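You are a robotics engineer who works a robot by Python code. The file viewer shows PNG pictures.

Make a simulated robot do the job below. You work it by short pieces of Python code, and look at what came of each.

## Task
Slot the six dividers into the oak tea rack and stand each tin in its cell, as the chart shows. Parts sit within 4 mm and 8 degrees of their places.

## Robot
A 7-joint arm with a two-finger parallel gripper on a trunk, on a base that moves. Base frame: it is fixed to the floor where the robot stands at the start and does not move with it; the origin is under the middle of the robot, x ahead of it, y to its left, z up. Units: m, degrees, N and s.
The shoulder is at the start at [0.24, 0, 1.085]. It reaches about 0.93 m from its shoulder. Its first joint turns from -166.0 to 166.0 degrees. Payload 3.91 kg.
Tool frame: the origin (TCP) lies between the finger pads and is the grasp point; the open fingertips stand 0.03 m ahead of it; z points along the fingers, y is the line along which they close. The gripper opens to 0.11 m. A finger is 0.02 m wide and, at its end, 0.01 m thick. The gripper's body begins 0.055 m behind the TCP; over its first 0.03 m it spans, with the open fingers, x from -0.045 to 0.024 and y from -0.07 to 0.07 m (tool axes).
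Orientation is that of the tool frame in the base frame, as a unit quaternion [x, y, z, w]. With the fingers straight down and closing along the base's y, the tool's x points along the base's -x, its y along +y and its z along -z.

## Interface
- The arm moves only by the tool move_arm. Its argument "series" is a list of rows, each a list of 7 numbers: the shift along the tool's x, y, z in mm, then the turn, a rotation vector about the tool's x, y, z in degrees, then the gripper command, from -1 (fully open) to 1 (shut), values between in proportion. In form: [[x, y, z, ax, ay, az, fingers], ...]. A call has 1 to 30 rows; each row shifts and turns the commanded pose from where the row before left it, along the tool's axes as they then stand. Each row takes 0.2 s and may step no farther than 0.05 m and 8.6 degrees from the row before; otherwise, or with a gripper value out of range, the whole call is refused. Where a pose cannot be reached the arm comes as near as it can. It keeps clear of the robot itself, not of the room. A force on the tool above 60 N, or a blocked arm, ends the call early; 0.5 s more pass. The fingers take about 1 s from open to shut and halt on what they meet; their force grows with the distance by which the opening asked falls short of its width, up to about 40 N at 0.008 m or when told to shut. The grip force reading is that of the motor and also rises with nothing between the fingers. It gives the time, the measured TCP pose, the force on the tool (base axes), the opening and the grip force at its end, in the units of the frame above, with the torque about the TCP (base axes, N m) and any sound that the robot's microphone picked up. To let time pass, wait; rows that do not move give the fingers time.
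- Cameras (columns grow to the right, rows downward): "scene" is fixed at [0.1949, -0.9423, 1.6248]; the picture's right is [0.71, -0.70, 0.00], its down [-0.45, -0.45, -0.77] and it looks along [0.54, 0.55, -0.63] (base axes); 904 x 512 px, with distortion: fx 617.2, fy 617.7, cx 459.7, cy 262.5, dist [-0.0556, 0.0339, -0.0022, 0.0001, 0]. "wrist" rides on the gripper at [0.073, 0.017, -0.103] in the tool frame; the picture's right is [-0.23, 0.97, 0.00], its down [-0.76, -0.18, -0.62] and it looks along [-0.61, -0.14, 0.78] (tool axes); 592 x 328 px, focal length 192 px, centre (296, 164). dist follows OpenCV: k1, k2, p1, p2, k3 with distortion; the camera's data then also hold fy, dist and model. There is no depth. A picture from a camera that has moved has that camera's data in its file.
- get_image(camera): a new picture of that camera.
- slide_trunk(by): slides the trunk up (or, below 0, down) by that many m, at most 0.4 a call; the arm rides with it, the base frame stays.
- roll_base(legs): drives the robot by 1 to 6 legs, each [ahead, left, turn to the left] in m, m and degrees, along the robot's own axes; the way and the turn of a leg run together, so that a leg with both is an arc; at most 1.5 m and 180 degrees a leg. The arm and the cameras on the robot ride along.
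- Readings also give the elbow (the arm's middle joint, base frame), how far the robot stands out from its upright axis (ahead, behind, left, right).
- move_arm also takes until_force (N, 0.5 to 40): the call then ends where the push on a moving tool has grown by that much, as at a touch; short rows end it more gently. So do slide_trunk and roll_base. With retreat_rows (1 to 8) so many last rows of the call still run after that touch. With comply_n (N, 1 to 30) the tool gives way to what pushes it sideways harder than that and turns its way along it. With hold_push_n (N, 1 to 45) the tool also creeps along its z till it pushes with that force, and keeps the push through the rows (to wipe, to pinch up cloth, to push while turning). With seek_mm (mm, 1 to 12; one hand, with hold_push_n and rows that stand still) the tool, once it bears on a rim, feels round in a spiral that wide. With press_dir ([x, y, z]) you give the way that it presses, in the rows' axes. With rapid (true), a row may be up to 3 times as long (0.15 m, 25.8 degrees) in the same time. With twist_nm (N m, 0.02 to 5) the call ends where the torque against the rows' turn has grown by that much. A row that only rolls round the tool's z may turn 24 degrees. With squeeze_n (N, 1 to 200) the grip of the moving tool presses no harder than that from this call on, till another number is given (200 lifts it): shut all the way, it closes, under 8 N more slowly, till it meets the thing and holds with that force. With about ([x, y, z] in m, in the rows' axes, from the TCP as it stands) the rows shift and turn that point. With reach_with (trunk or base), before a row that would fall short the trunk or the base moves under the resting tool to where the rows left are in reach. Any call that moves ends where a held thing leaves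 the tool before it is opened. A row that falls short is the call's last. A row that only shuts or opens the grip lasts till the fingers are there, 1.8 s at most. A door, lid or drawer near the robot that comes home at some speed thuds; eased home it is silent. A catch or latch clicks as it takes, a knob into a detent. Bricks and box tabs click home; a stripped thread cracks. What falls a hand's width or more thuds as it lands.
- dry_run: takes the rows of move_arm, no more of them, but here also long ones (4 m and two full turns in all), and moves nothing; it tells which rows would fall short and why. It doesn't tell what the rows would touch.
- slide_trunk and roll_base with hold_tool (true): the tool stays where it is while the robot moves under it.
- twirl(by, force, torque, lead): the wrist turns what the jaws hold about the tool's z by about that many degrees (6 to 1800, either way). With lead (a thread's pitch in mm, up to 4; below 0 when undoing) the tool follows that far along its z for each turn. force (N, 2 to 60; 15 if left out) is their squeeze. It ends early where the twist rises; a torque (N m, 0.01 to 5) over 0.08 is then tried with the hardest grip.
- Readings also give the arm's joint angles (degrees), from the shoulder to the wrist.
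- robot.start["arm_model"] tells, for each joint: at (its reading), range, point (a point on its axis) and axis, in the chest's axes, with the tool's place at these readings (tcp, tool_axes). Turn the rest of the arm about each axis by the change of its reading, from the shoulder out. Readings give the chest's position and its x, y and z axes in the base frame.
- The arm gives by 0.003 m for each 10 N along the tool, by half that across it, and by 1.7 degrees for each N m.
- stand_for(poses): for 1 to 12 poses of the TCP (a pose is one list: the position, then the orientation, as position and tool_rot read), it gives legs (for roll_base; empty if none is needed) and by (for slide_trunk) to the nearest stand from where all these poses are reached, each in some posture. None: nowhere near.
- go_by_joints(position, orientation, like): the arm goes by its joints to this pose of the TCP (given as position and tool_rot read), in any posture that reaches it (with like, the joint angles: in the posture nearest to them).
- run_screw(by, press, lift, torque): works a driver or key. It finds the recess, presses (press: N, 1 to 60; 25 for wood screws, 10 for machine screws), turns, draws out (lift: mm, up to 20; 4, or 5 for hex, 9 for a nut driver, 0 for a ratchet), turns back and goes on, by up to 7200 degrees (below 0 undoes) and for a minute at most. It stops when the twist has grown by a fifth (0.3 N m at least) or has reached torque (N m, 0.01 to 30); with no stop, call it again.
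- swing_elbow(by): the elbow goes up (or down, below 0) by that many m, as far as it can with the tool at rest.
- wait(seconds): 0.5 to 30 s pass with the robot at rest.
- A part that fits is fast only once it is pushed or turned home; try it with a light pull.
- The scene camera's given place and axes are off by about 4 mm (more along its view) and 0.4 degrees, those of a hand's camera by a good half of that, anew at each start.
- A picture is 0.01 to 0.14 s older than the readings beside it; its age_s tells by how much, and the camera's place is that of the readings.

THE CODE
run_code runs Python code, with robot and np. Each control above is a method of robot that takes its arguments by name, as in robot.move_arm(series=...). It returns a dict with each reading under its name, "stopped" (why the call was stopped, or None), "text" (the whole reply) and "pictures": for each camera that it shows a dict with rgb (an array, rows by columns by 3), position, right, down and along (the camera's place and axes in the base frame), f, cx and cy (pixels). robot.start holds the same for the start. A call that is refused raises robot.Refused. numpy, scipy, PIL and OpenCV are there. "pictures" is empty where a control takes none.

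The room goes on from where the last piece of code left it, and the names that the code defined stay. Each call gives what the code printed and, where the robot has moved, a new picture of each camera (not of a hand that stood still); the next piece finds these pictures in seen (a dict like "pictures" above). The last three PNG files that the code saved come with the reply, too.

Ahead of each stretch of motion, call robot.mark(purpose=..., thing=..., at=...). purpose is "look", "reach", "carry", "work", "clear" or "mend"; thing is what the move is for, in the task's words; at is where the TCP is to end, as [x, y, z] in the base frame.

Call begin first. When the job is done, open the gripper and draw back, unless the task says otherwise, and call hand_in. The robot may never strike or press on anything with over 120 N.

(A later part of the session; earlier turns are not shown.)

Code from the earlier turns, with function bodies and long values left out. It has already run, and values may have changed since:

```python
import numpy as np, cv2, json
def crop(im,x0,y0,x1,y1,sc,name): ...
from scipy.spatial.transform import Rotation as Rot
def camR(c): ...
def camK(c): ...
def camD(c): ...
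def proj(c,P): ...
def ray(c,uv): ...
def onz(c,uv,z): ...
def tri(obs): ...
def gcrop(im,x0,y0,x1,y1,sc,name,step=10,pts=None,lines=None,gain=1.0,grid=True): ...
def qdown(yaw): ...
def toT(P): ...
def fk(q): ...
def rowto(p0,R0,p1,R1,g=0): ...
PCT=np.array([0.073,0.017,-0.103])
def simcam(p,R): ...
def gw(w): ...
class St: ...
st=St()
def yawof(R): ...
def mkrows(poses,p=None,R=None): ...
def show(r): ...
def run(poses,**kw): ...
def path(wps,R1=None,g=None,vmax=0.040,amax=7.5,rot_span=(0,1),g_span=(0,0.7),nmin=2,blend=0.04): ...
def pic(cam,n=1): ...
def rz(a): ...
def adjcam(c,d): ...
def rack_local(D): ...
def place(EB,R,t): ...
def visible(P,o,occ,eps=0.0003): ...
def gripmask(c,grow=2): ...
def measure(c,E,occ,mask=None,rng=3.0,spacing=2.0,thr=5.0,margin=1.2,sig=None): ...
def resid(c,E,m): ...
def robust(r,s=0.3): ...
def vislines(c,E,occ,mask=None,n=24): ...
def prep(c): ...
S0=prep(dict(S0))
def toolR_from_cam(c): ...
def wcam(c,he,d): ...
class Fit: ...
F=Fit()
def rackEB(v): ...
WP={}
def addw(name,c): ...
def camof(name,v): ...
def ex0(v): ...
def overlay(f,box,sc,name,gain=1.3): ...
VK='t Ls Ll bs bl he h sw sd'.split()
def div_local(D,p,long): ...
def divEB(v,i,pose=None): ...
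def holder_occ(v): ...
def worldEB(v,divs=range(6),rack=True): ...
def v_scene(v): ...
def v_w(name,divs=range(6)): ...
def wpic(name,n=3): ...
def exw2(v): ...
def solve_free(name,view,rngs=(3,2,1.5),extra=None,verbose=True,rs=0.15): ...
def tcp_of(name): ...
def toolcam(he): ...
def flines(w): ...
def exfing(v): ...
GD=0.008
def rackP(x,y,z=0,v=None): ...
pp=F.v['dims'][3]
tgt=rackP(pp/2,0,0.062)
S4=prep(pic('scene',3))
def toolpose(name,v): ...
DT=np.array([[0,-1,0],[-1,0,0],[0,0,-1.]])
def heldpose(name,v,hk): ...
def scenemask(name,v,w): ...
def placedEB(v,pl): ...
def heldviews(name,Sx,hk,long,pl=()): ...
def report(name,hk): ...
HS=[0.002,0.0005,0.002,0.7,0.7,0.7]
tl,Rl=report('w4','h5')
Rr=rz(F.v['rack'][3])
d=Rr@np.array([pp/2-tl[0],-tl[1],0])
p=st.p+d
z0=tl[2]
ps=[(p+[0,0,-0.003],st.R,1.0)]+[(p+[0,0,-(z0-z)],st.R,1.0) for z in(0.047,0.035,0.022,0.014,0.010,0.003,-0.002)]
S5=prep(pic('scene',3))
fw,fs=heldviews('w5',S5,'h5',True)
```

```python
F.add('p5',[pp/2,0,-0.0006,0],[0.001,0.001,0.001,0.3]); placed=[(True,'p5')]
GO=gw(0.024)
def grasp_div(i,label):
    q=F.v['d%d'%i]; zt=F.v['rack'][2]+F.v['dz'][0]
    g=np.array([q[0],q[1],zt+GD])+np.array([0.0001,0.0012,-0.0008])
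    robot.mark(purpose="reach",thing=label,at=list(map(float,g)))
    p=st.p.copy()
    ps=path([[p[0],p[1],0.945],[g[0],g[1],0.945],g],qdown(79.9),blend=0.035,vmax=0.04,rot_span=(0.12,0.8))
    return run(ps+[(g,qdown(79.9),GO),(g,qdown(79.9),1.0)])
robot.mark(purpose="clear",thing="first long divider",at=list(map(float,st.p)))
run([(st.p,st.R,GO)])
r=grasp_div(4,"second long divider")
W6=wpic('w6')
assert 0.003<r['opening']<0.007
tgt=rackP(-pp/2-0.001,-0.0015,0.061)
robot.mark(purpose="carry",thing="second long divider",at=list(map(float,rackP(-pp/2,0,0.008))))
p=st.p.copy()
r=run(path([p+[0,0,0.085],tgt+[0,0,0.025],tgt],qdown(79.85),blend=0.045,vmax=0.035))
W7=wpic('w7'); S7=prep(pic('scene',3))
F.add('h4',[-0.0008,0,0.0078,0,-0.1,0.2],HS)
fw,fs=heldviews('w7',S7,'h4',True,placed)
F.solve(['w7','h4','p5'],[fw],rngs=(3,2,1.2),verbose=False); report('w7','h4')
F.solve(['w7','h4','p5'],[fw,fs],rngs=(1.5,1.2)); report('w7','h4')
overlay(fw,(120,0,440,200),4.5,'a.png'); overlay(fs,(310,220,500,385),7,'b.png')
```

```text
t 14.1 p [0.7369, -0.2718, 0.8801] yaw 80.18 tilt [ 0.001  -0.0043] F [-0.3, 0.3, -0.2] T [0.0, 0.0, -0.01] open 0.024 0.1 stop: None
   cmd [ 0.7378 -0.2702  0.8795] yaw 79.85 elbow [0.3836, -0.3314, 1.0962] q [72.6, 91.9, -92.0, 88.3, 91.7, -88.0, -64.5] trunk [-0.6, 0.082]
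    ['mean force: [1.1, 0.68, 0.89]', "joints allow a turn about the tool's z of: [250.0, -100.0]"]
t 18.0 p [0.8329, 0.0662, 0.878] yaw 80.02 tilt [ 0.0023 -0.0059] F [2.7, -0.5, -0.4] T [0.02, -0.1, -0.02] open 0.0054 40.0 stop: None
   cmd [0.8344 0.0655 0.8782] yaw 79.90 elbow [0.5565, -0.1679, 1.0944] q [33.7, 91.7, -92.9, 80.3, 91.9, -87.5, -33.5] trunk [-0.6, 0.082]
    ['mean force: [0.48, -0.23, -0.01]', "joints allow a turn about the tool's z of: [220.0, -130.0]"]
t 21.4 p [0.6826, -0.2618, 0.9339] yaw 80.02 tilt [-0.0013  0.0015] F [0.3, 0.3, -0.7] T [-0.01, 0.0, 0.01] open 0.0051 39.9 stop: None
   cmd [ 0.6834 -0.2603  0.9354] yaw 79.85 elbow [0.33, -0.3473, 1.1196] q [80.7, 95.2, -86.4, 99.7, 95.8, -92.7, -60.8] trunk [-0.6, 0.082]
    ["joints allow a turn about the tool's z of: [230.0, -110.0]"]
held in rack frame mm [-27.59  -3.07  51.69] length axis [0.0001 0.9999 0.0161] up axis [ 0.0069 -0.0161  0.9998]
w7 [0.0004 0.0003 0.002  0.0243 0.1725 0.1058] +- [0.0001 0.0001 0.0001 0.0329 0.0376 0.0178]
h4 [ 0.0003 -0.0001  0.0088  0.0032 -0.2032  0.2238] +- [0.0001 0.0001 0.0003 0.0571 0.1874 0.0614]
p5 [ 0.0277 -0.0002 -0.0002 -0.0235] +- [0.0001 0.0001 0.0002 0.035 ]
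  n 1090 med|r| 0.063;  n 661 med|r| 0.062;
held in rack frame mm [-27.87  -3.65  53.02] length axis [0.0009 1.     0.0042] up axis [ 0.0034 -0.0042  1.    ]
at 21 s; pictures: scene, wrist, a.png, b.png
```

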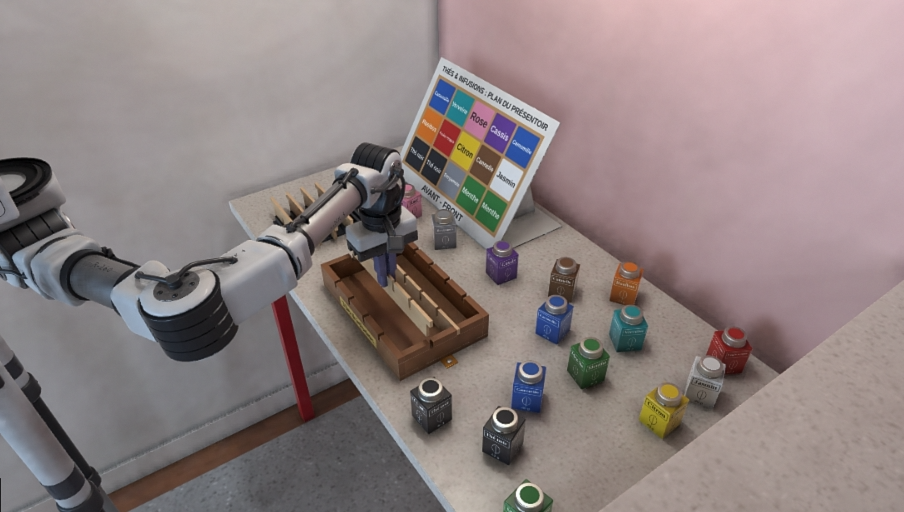

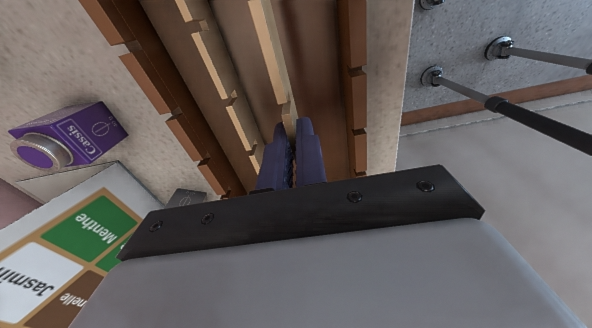

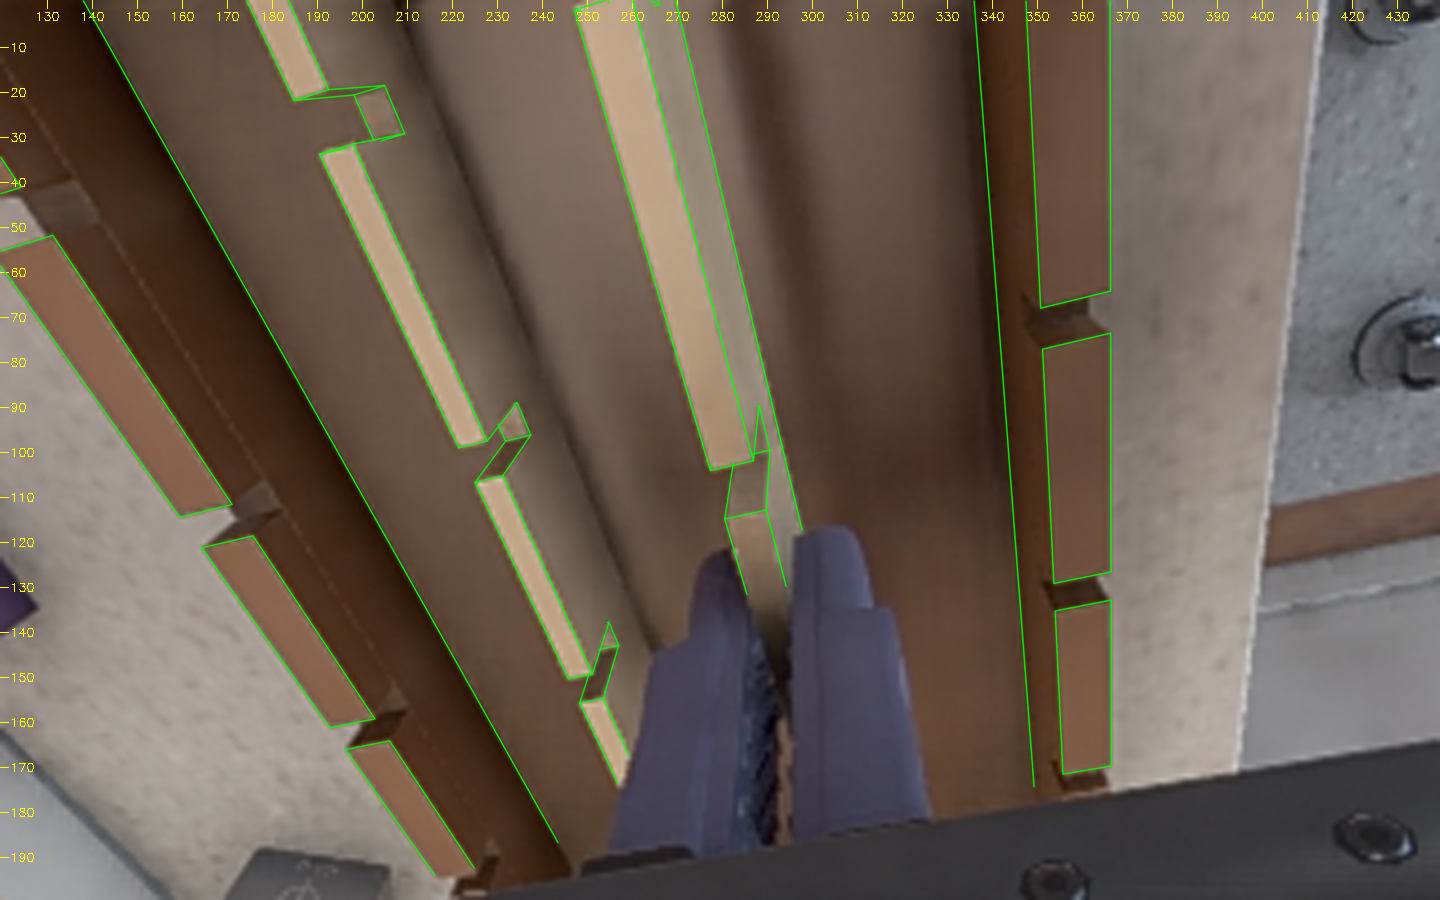

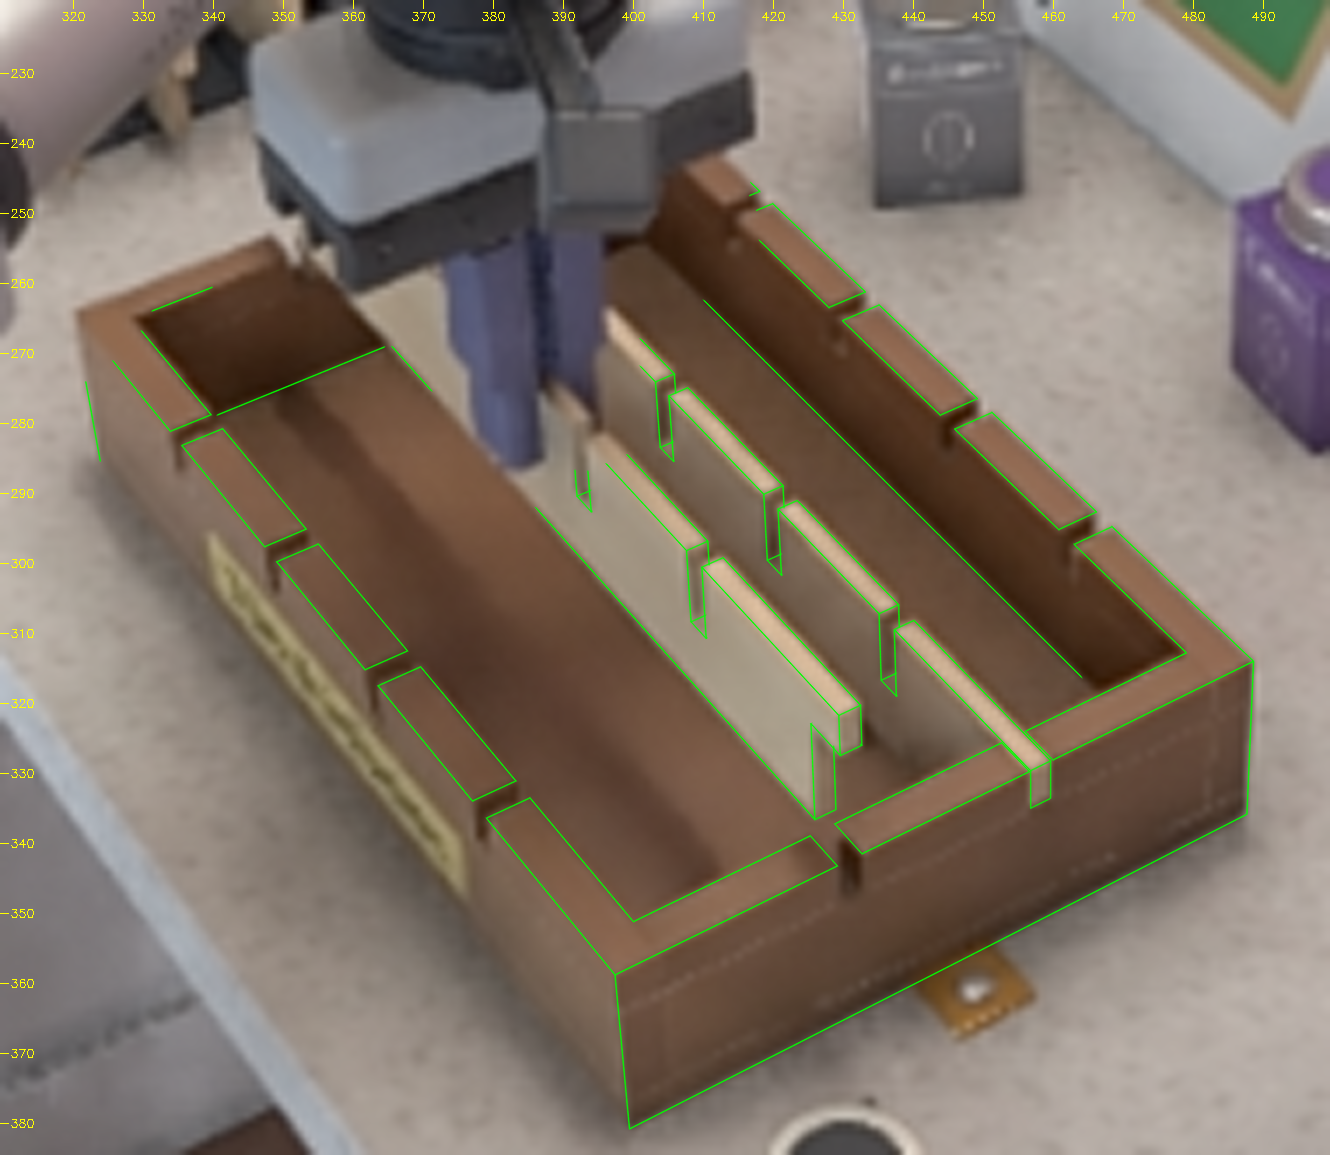

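```python
def lower_div(name,hk,tx,ty,zs=(0.046,0.034,0.022,0.014,0.010,0.003,-0.002),dyaw=0.0):
    tl,Rl=report(name,hk); Rr=rz(F.v['rack'][3])
    mid=tl-Rl[:,2]*0.02
    d=Rr@np.array([tx-mid[0],ty-mid[1],0]); p=st.p+d; z0=tl[2]
    R=Rot.from_euler('z',dyaw,degrees=True)*st.R
    ps=[(p+[0,0,-0.002],R,1.0)]+[(p+[0,0,-(z0-z)],R,1.0) for z in zs]
    return run(ps,until_force=5)
def check_div(name,hk,long):
    W=wpic(name); S=prep(pic('scene',3))
    fw,fs=heldviews(name,S,hk,long,placed)
    F.solve([name],[fw,fs],rngs=(3,2,1.2)); out=report(name,hk)
    overlay(fw,(100,0,500,200),3.5,'a.png'); gcrop(S['rgb'],310,220,500,385,6,'b.png',gain=1.3); return out
r=lower_div('w7','h4',-pp/2,0)
check_div('w8','h4',True);
```

```text
held in rack frame mm [-27.87  -3.65  53.02] length axis [0.0009 1.     0.0042] up axis [ 0.0034 -0.0042  1.    ]
t 24.6 p [0.6847, -0.2576, 0.8839] yaw 80.02 tilt [-0.0013  0.0015] F [-1.1, -1.0, -0.9] T [-0.03, 0.04, -0.01] open 0.0051 40.3 stop: stopped in row 8: the force on the tool changed by as much as was asked; the commanded pose now lies on the row's line, as far along as the tool got
   cmd [ 0.6847 -0.2576  0.8839] yaw 80.02 elbow [0.3327, -0.3494, 1.0938] q [80.5, 91.2, -90.7, 100.6, 91.1, -89.2, -59.9] trunk [-0.601, 0.081]
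    ["joints allow a turn about the tool's z of: [230.0, -110.0]", "stopped in row 8: the force on the tool changed by as much as was asked; the commanded pose now lies on the row's line, as far along as the tool got"]
w8 [ 0.0001  0.0008  0.0004 -0.0584  0.1007  0.153 ] +- [0.0001 0.0001 0.     0.0243 0.018  0.015 ]
  n 1212 med|r| 0.127;  n 539 med|r| 0.081;
held in rack frame mm [-27.79   0.48   1.16] length axis [0.0007 1.     0.0039] up axis [ 0.0017 -0.0039  1.    ]
at 25 s; pictures: scene, wrist, a.png, b.png
```

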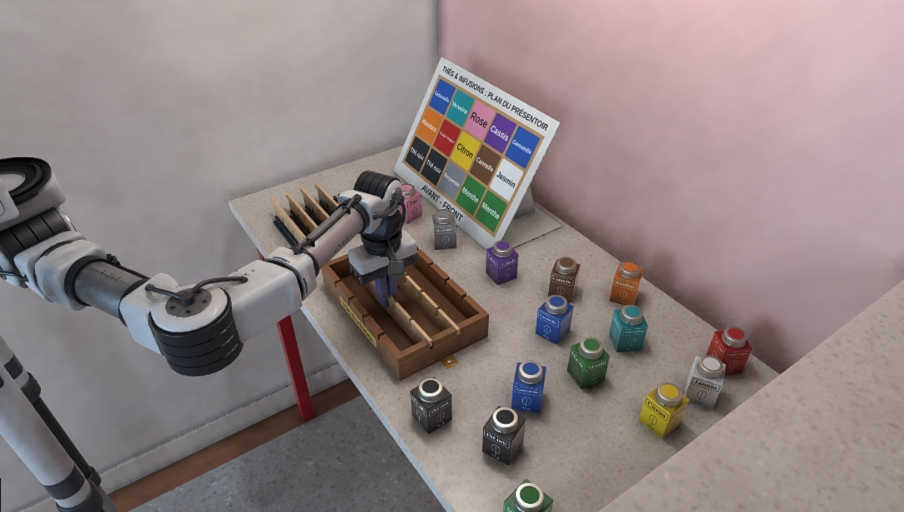

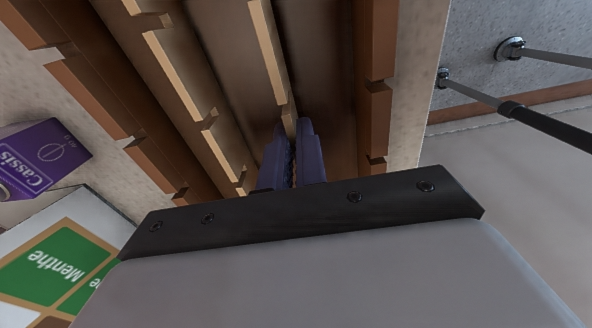

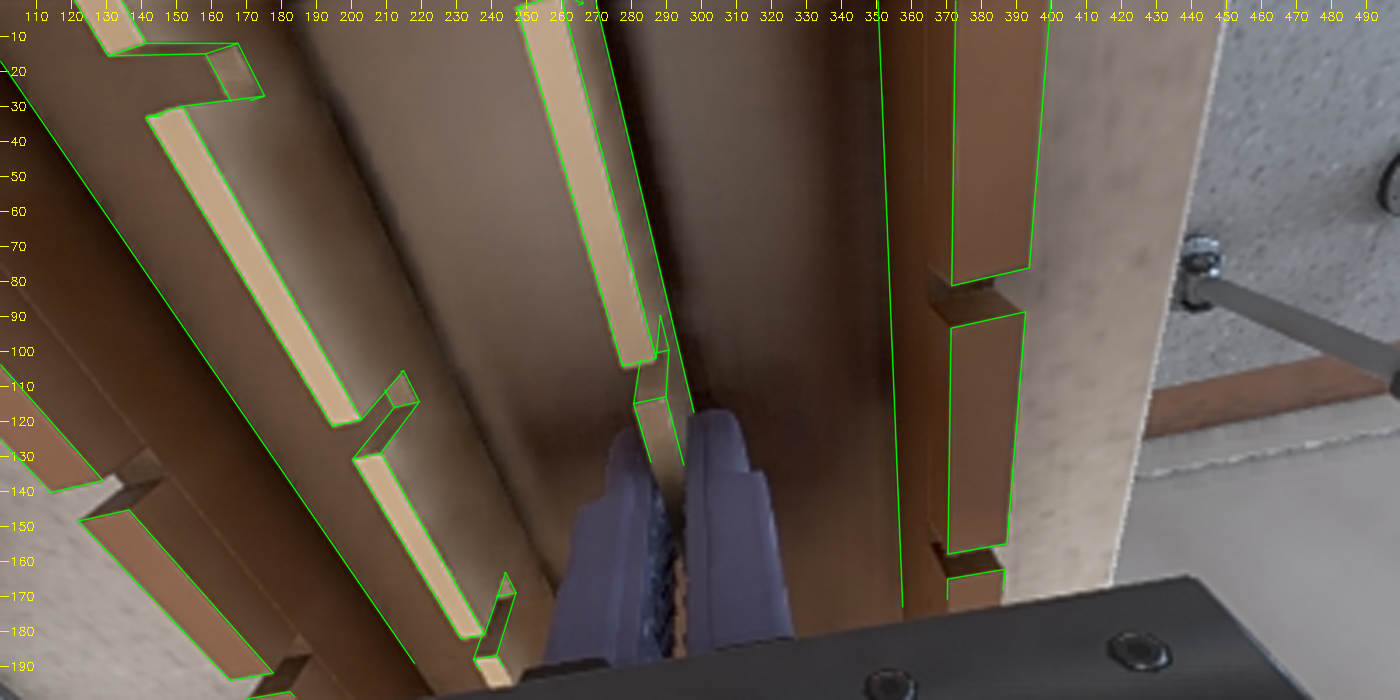

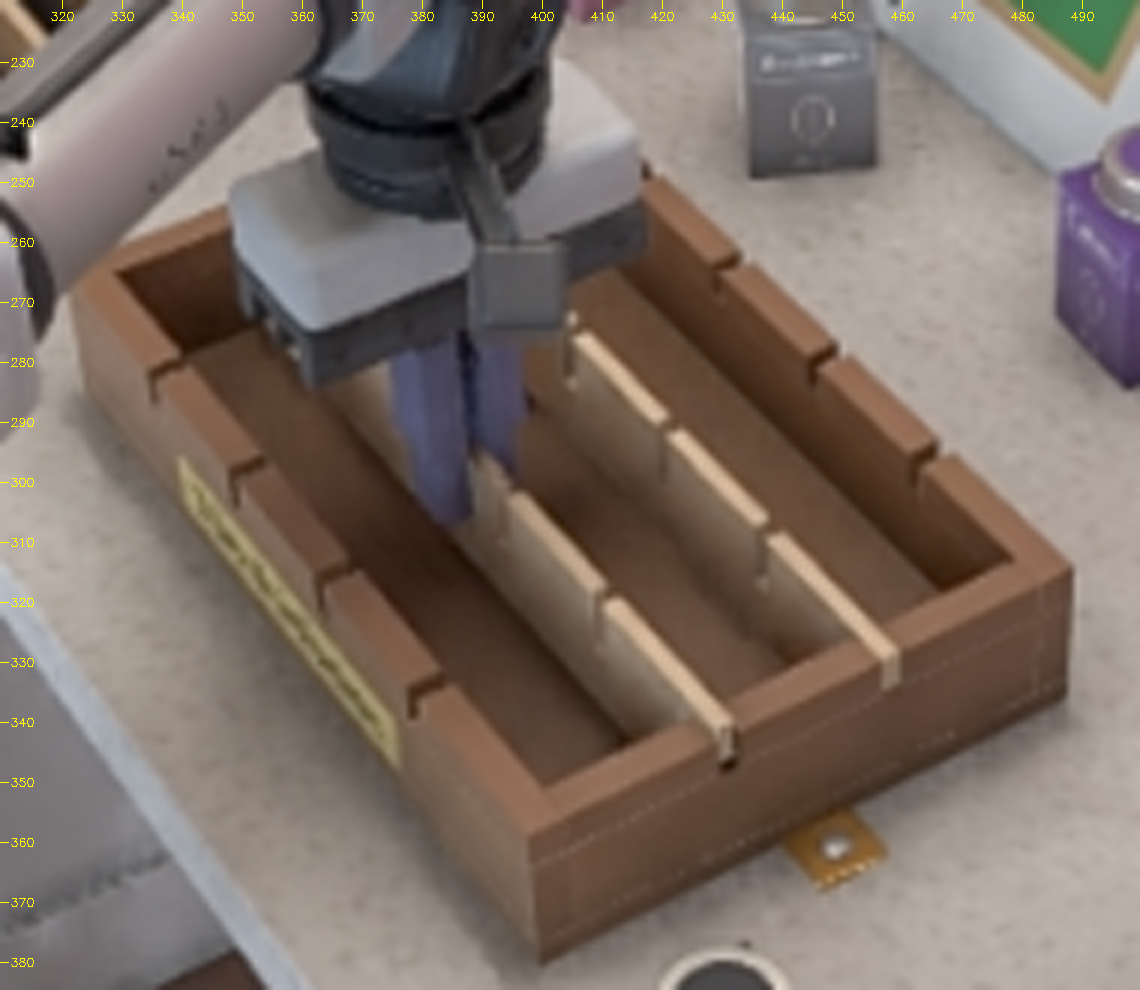

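```python
import re
def run(poses,**kw):
    rows=mkrows(poses); p0=st.p.copy(); R0_=st.R
    r=robot.move_arm(series=rows,**kw)
    if r['stopped'] is None:
        st.p=np.array(poses[-1][0],float); st.R=poses[-1][1]; st.g=poses[-1][2]
    else:
        m=re.search(r'row (\d+)',r['stopped']); k=int(m.group(1))-1 if m else len(poses)-1
        a=p0 if k==0 else np.array(poses[k-1][0]); b=np.array(poses[k][0]); L=np.linalg.norm(b-a)
        pm=np.array(r['position'])
        st.p=a+(b-a)*((pm-a)@(b-a)/L**2) if L>1e-6 else b
        st.R=poses[k][1]; st.g=poses[k][2]
    st.r=r; st.log.append(dict(r=r,p=st.p.copy(),R=st.R))
    show(r); return r
tl,Rl=report('w7','h4'); mid=tl-Rl[:,2]*0.02
pl=st.log[-2]['p']+rz(F.v['rack'][3])@np.array([-pp/2-mid[0],-mid[1],0])
st.p=np.array([pl[0],pl[1],st.p[2]]); st.R=qdown(79.85); print(st.p)
p=st.p+rz(F.v['rack'][3])@np.array([0,-0.0004,-0.0017])
run([(p,st.R,1.0),(p,st.R,1.0)])
robot.mark(purpose="clear",thing="second long divider",at=list(map(float,st.p)))
run([(st.p,st.R,GO)])
F.add('p4',[-pp/2,0,-0.0004,0],[0.001,0.001,0.001,0.3]); placed.append((True,'p4'))
W9=wpic('w9'); S9=prep(pic('scene',3))
def rackviews(name,Sx,w=0.024):
    sm=scenemask(name,F.v,w); pl=list(placed)
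    def EB(v):
        E,o=rackEB(v); Es,o3=placedEB(v,pl); return np.concatenate([E]+Es),o+o3
    return (lambda v:(camof(name,v),*EB(v),WP[name]['mask'])),(lambda v:(adjcam(Sx,v['sc']),*EB(v),sm))
fw,fs=rackviews('w9',S9)
F.solve(['w9','p4','p5'],[fw,fs],rngs=(3,2,1.2))
overlay(fw,(100,0,500,200),3.5,'a.png'); gcrop(S9['rgb'],310,220,500,385,6,'b.png',gain=1.3);
```

```text
held in rack frame mm [-27.87  -3.65  53.02] length axis [0.0009 1.     0.0042] up axis [ 0.0034 -0.0042  1.    ]
[ 0.6843 -0.2568  0.8839]
t 25.2 p [0.6842, -0.2578, 0.8824] yaw 80.18 tilt [0.0007 0.0085] F [0.0, -2.1, 2.4] T [0.24, -0.06, 0.0] open 0.0051 40.0 stop: None
   cmd [ 0.6842 -0.2572  0.8822] yaw 79.85 elbow [0.3336, -0.3493, 1.0912] q [80.6, 90.8, -90.6, 100.5, 91.2, -89.1, -60.2] trunk [-0.601, 0.081]
    ["joints allow a turn about the tool's z of: [230.0, -110.0]"]
t 26.3 p [0.6842, -0.2578, 0.8815] yaw 80.02 tilt [-0.0013  0.0015] F [-0.3, -0.2, 0.7] T [0.0, 0.02, -0.03] open 0.024 0.0 stop: None
   cmd [ 0.6842 -0.2572  0.8822] yaw 79.85 elbow [0.335, -0.3495, 1.0915] q [80.5, 91.0, -90.7, 100.8, 90.8, -89.1, -59.8] trunk [-0.601, 0.081]
    ['mean force: [-0.23, -0.66, 1.13]', "joints allow a turn about the tool's z of: [230.0, -110.0]"]
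w9 [-0.0002 -0.0003  0.001  -0.0814 -0.0022  0.0575] +- [0.0001 0.0001 0.0001 0.0264 0.0305 0.0159]
p4 [-0.0278  0.0003 -0.0003 -0.0126] +- [0.0001 0.0001 0.0002 0.0388]
p5 [ 0.0277 -0.0002 -0.0001 -0.0085] +- [0.0001 0.     0.0001 0.0338]
  n 1206 med|r| 0.118;  n 515 med|r| 0.066;
at 26 s; pictures: scene, wrist, a.png, b.png
```

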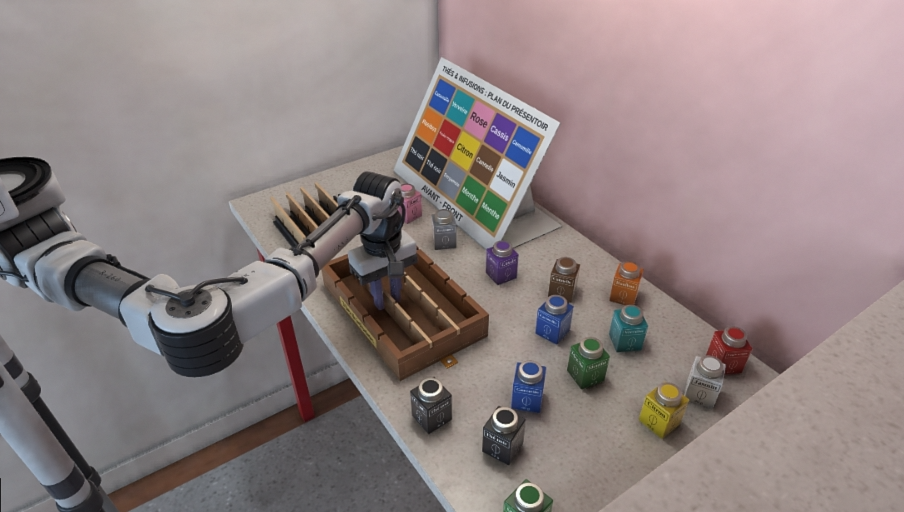

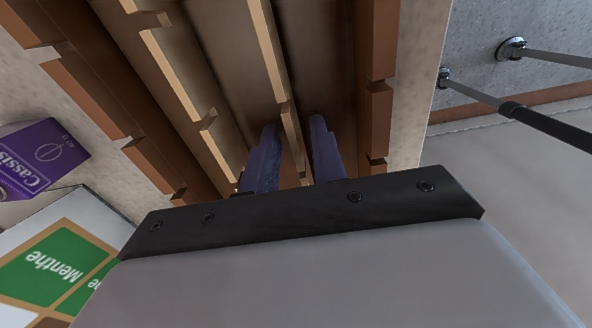

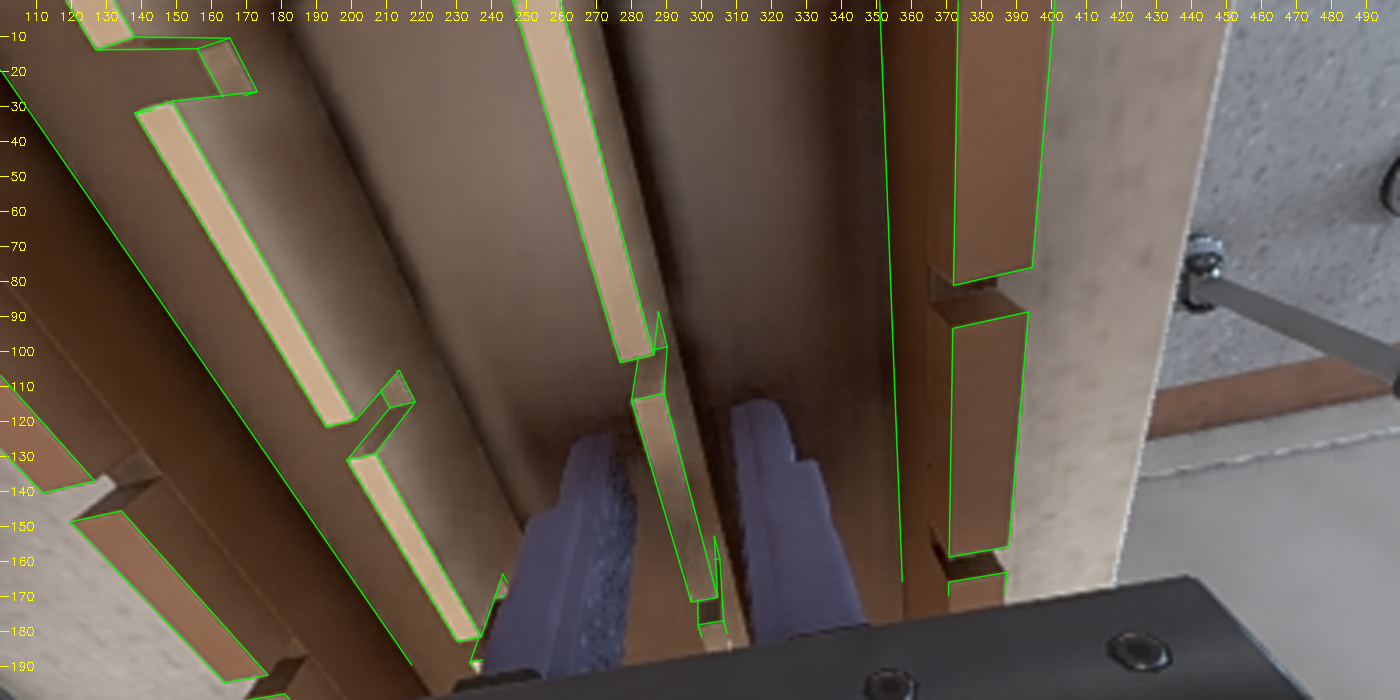

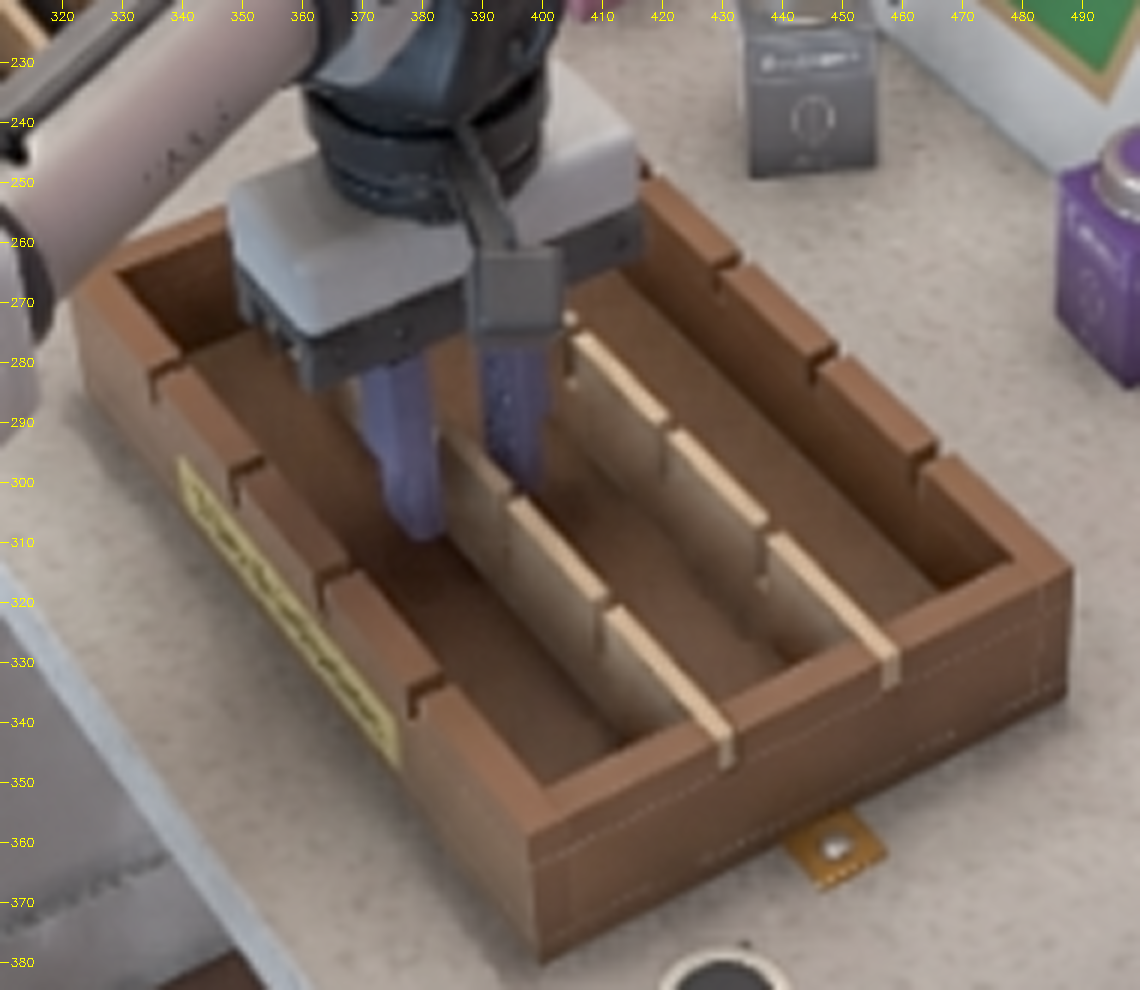

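```python
def fetch_short(i,yk,label,name,hk):
    r=grasp_div(i,label)
    assert 0.003<r['opening']<0.007
    tgt=rackP(0,yk*pp,0.0595)+np.array([-0.0005,0,0])
    robot.mark(purpose="carry",thing=label,at=list(map(float,rackP(0,yk*pp,0.008))))
    p=st.p.copy()
    run(path([p+[0,0,0.085],tgt+[0,0,0.027],tgt],qdown(-10.15),blend=0.045,vmax=0.035,rot_span=(0.15,0.88)))
    W=wpic(name); S=prep(pic('scene',3))
    F.add(hk,[0,0,0.0083,0,-0.15,0.2],[0.002,0.0003,0.001,0.3,0.4,0.3])
    fw,fs=heldviews(name,S,hk,False,placed)
    F.solve([name],[fw],rngs=(4,3,2),verbose=False)
    F.solve([name,hk],[fw,fs],rngs=(2,1.5,1.2)); report(name,hk)
    overlay(fw,(120,0,440,200),4.5,'a.png'); overlay(fs,(310,220,500,385),7,'b.png')
    return fw,fs
fw,fs=fetch_short(3,-1.5,"first short divider",'w10','h3')
```

```text
t 30.0 p [0.7968, 0.0714, 0.8771] yaw 80.02 tilt [-0.0028  0.0002] F [-0.7, -0.1, -0.5] T [0.04, -0.02, 0.02] open 0.0051 40.0 stop: None
   cmd [0.7991 0.0719 0.8782] yaw 79.90 elbow [0.5473, -0.1903, 1.0976] q [37.1, 91.1, -92.7, 89.0, 91.2, -87.5, -28.3] trunk [-0.601, 0.081]
    ['mean force: [0.24, 0.27, 0.09]', "joints allow a turn about the tool's z of: [200.0, -140.0]"]
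t 34.2 p [0.6982, -0.3469, 0.9343] yaw -9.98 tilt [-0.0002 -0.002 ] F [-0.7, -0.4, -0.5] T [0.01, -0.02, 0.0] open 0.005 40.0 stop: None
   cmd [ 0.697  -0.3456  0.9339] yaw -10.15 elbow [0.3343, -0.3443, 1.1257] q [80.0, 96.7, -89.3, 85.3, 96.6, -91.2, 15.4] trunk [-0.6, 0.082]
    ["joints allow a turn about the tool's z of: [160.0, -180.0]"]
w10 [ 0.0002  0.0002  0.0009 -0.0403 -0.0237  0.0575] +- [0.0001 0.0001 0.0001 0.0208 0.0219 0.0095]
h3 [ 0.0007 -0.0001  0.0071 -0.2423 -0.1106  0.1453] +- [0.0001 0.0001 0.0001 0.0574 0.1257 0.0554]
  n 1633 med|r| 0.114;  n 581 med|r| 0.074;
held in rack frame mm [  0.93 -84.05  52.09] length axis [ 1.     -0.0019  0.0032] up axis [-0.0032 -0.002   1.    ]
at 34 s; pictures: scene, wrist, a.png, b.png
```

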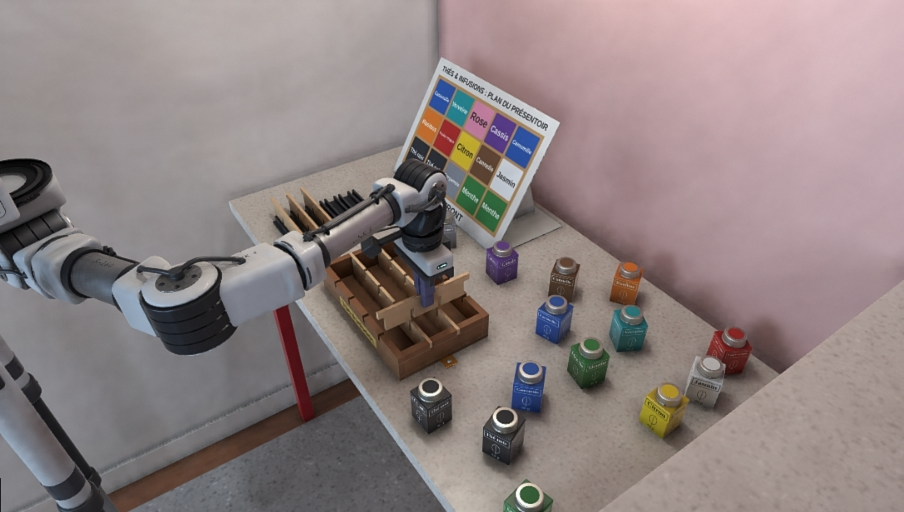

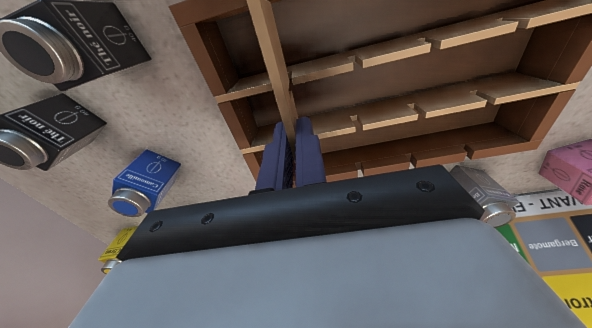

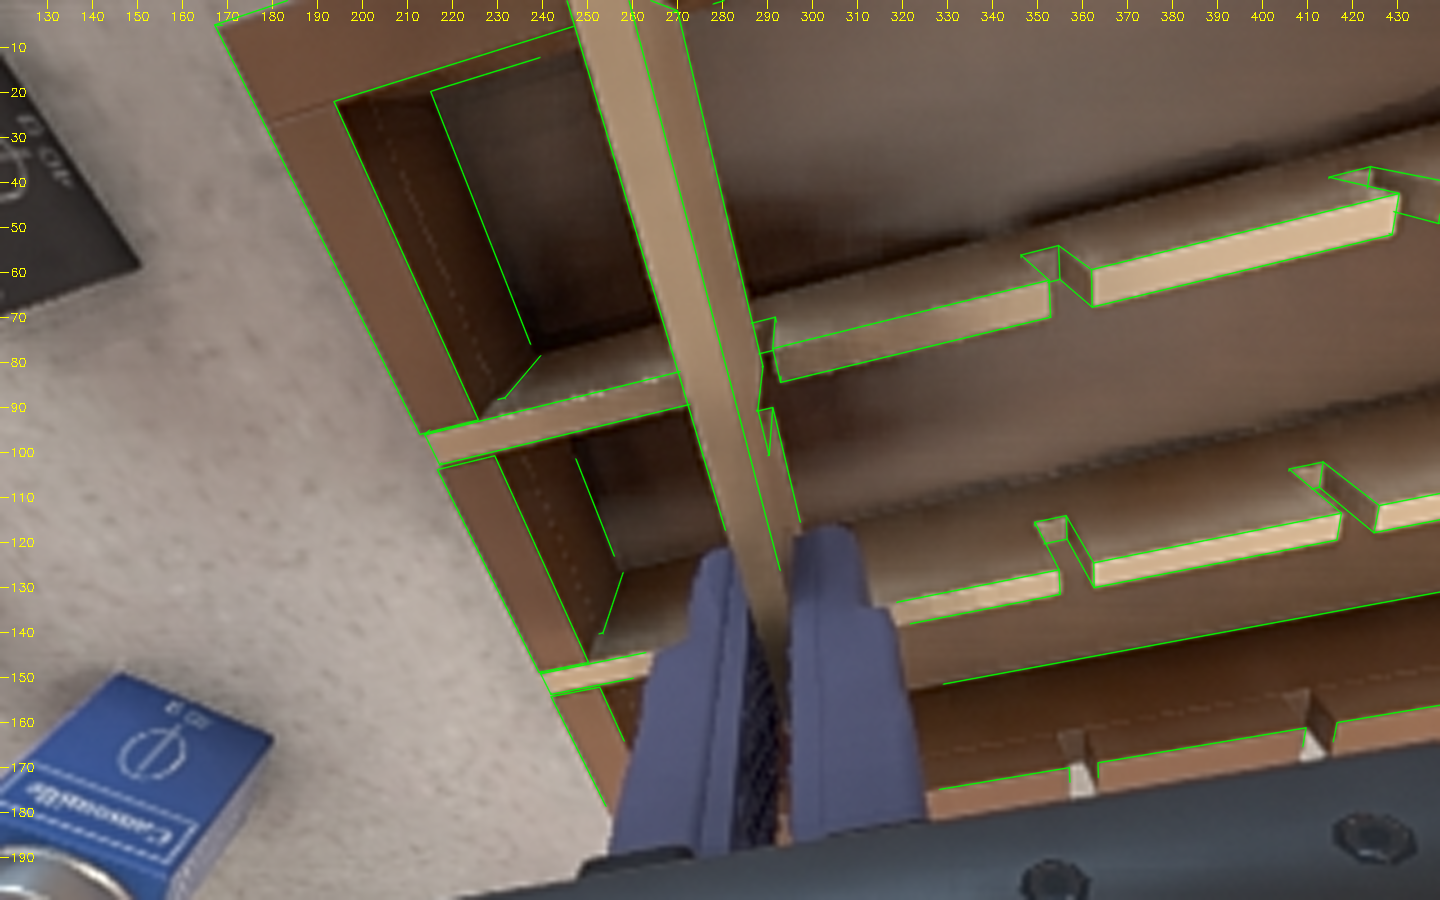

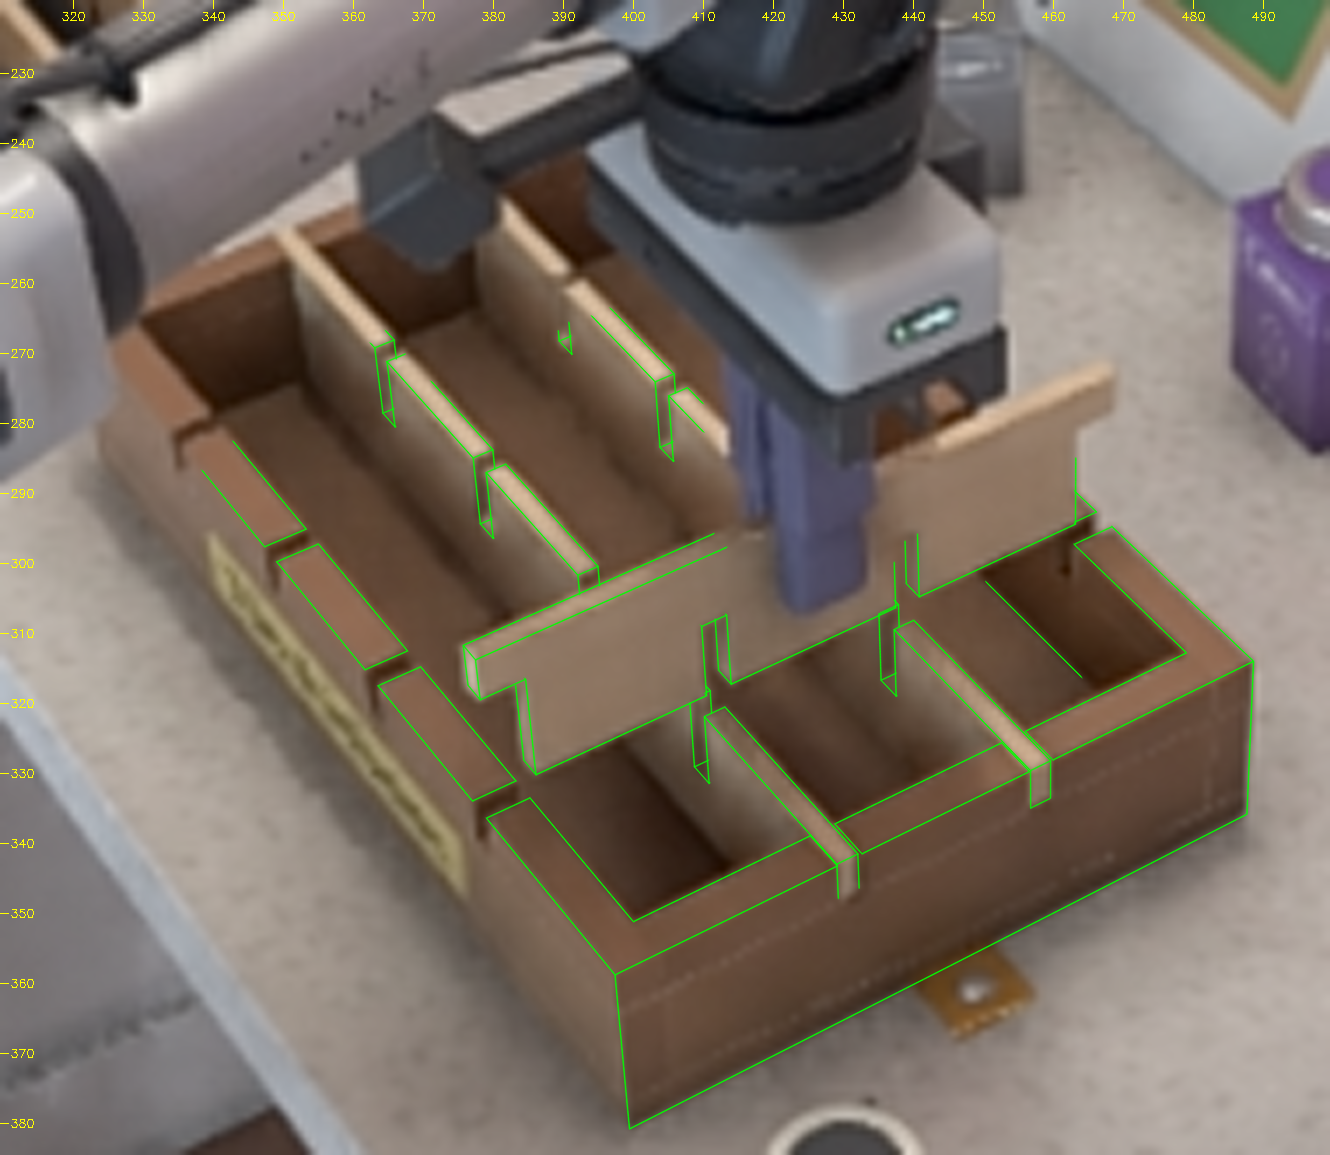

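```python
F.solve(['w10','h3','p4','p5'],[fw,fs],rngs=(1.2,))
def targ(yk): return (F.v['p4'][0]+F.v['p5'][0])/2, yk*pp+(F.v['p4'][1]+F.v['p5'][1])/2
print(targ(-1.5))
ZS=(0.044,0.034,0.025,0.019,0.014,0.010,0.004,-0.0012)
r=lower_div('w10','h3',*targ(-1.5),zs=ZS,dyaw=0.05)
check_div('w11','h3',False);
```

```text
w10 [ 0.0003  0.0004  0.001  -0.0588  0.0215  0.0365] +- [0.0001 0.0001 0.0001 0.0269 0.0326 0.015 ]
h3 [ 0.0007 -0.0002  0.0073 -0.2605 -0.1588  0.1375] +- [0.0001 0.0001 0.0002 0.0579 0.1281 0.0553]
p4 [-0.028   0.0003  0.0002 -0.0219] +- [0.0001 0.0001 0.0001 0.0178]
p5 [ 0.0275 -0.0002  0.     -0.0431] +- [0.0001 0.0001 0.0001 0.0235]
  n 1634 med|r| 0.113;  n 581 med|r| 0.077;
(np.float64(-0.00021666805049990086), np.float64(-0.0829976168003244))
held in rack frame mm [  0.95 -83.99  52.02] length axis [ 1.     -0.0021  0.0033] up axis [-0.0033 -0.0018  1.    ]
t 37.2 p [0.6972, -0.3452, 0.8842] yaw -9.98 tilt [ 0.0018 -0.0022] F [1.3, -0.8, -0.9] T [0.01, -0.05, 0.05] open 0.005 40.3 stop: stopped in row 9: the force on the tool changed by as much as was asked; the commanded pose now lies on the row's line, as far along as the tool got
   cmd [ 0.6959 -0.3445  0.8842] yaw -10.10 elbow [0.3357, -0.3476, 1.1016] q [80.3, 92.9, -92.4, 86.5, 93.0, -87.6, 16.1] trunk [-0.6, 0.083]
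    ["joints allow a turn about the tool's z of: [170.0, -180.0]", "stopped in row 9: the force on the tool changed by as much as was asked; the commanded pose now lies on the row's line, as far along as the tool got"]
w11 [ 0.0003  0.0004  0.0017 -0.0585  0.1321 -0.006 ] +- [0.     0.0001 0.     0.0166 0.018  0.0077]
  n 1639 med|r| 0.128;  n 407 med|r| 0.082;
held in rack frame mm [ -0.55 -82.84   2.98] length axis [ 1.     -0.002   0.0034] up axis [-0.0034 -0.0024  1.    ]
at 37 s; pictures: scene, wrist, a.png, b.png
```

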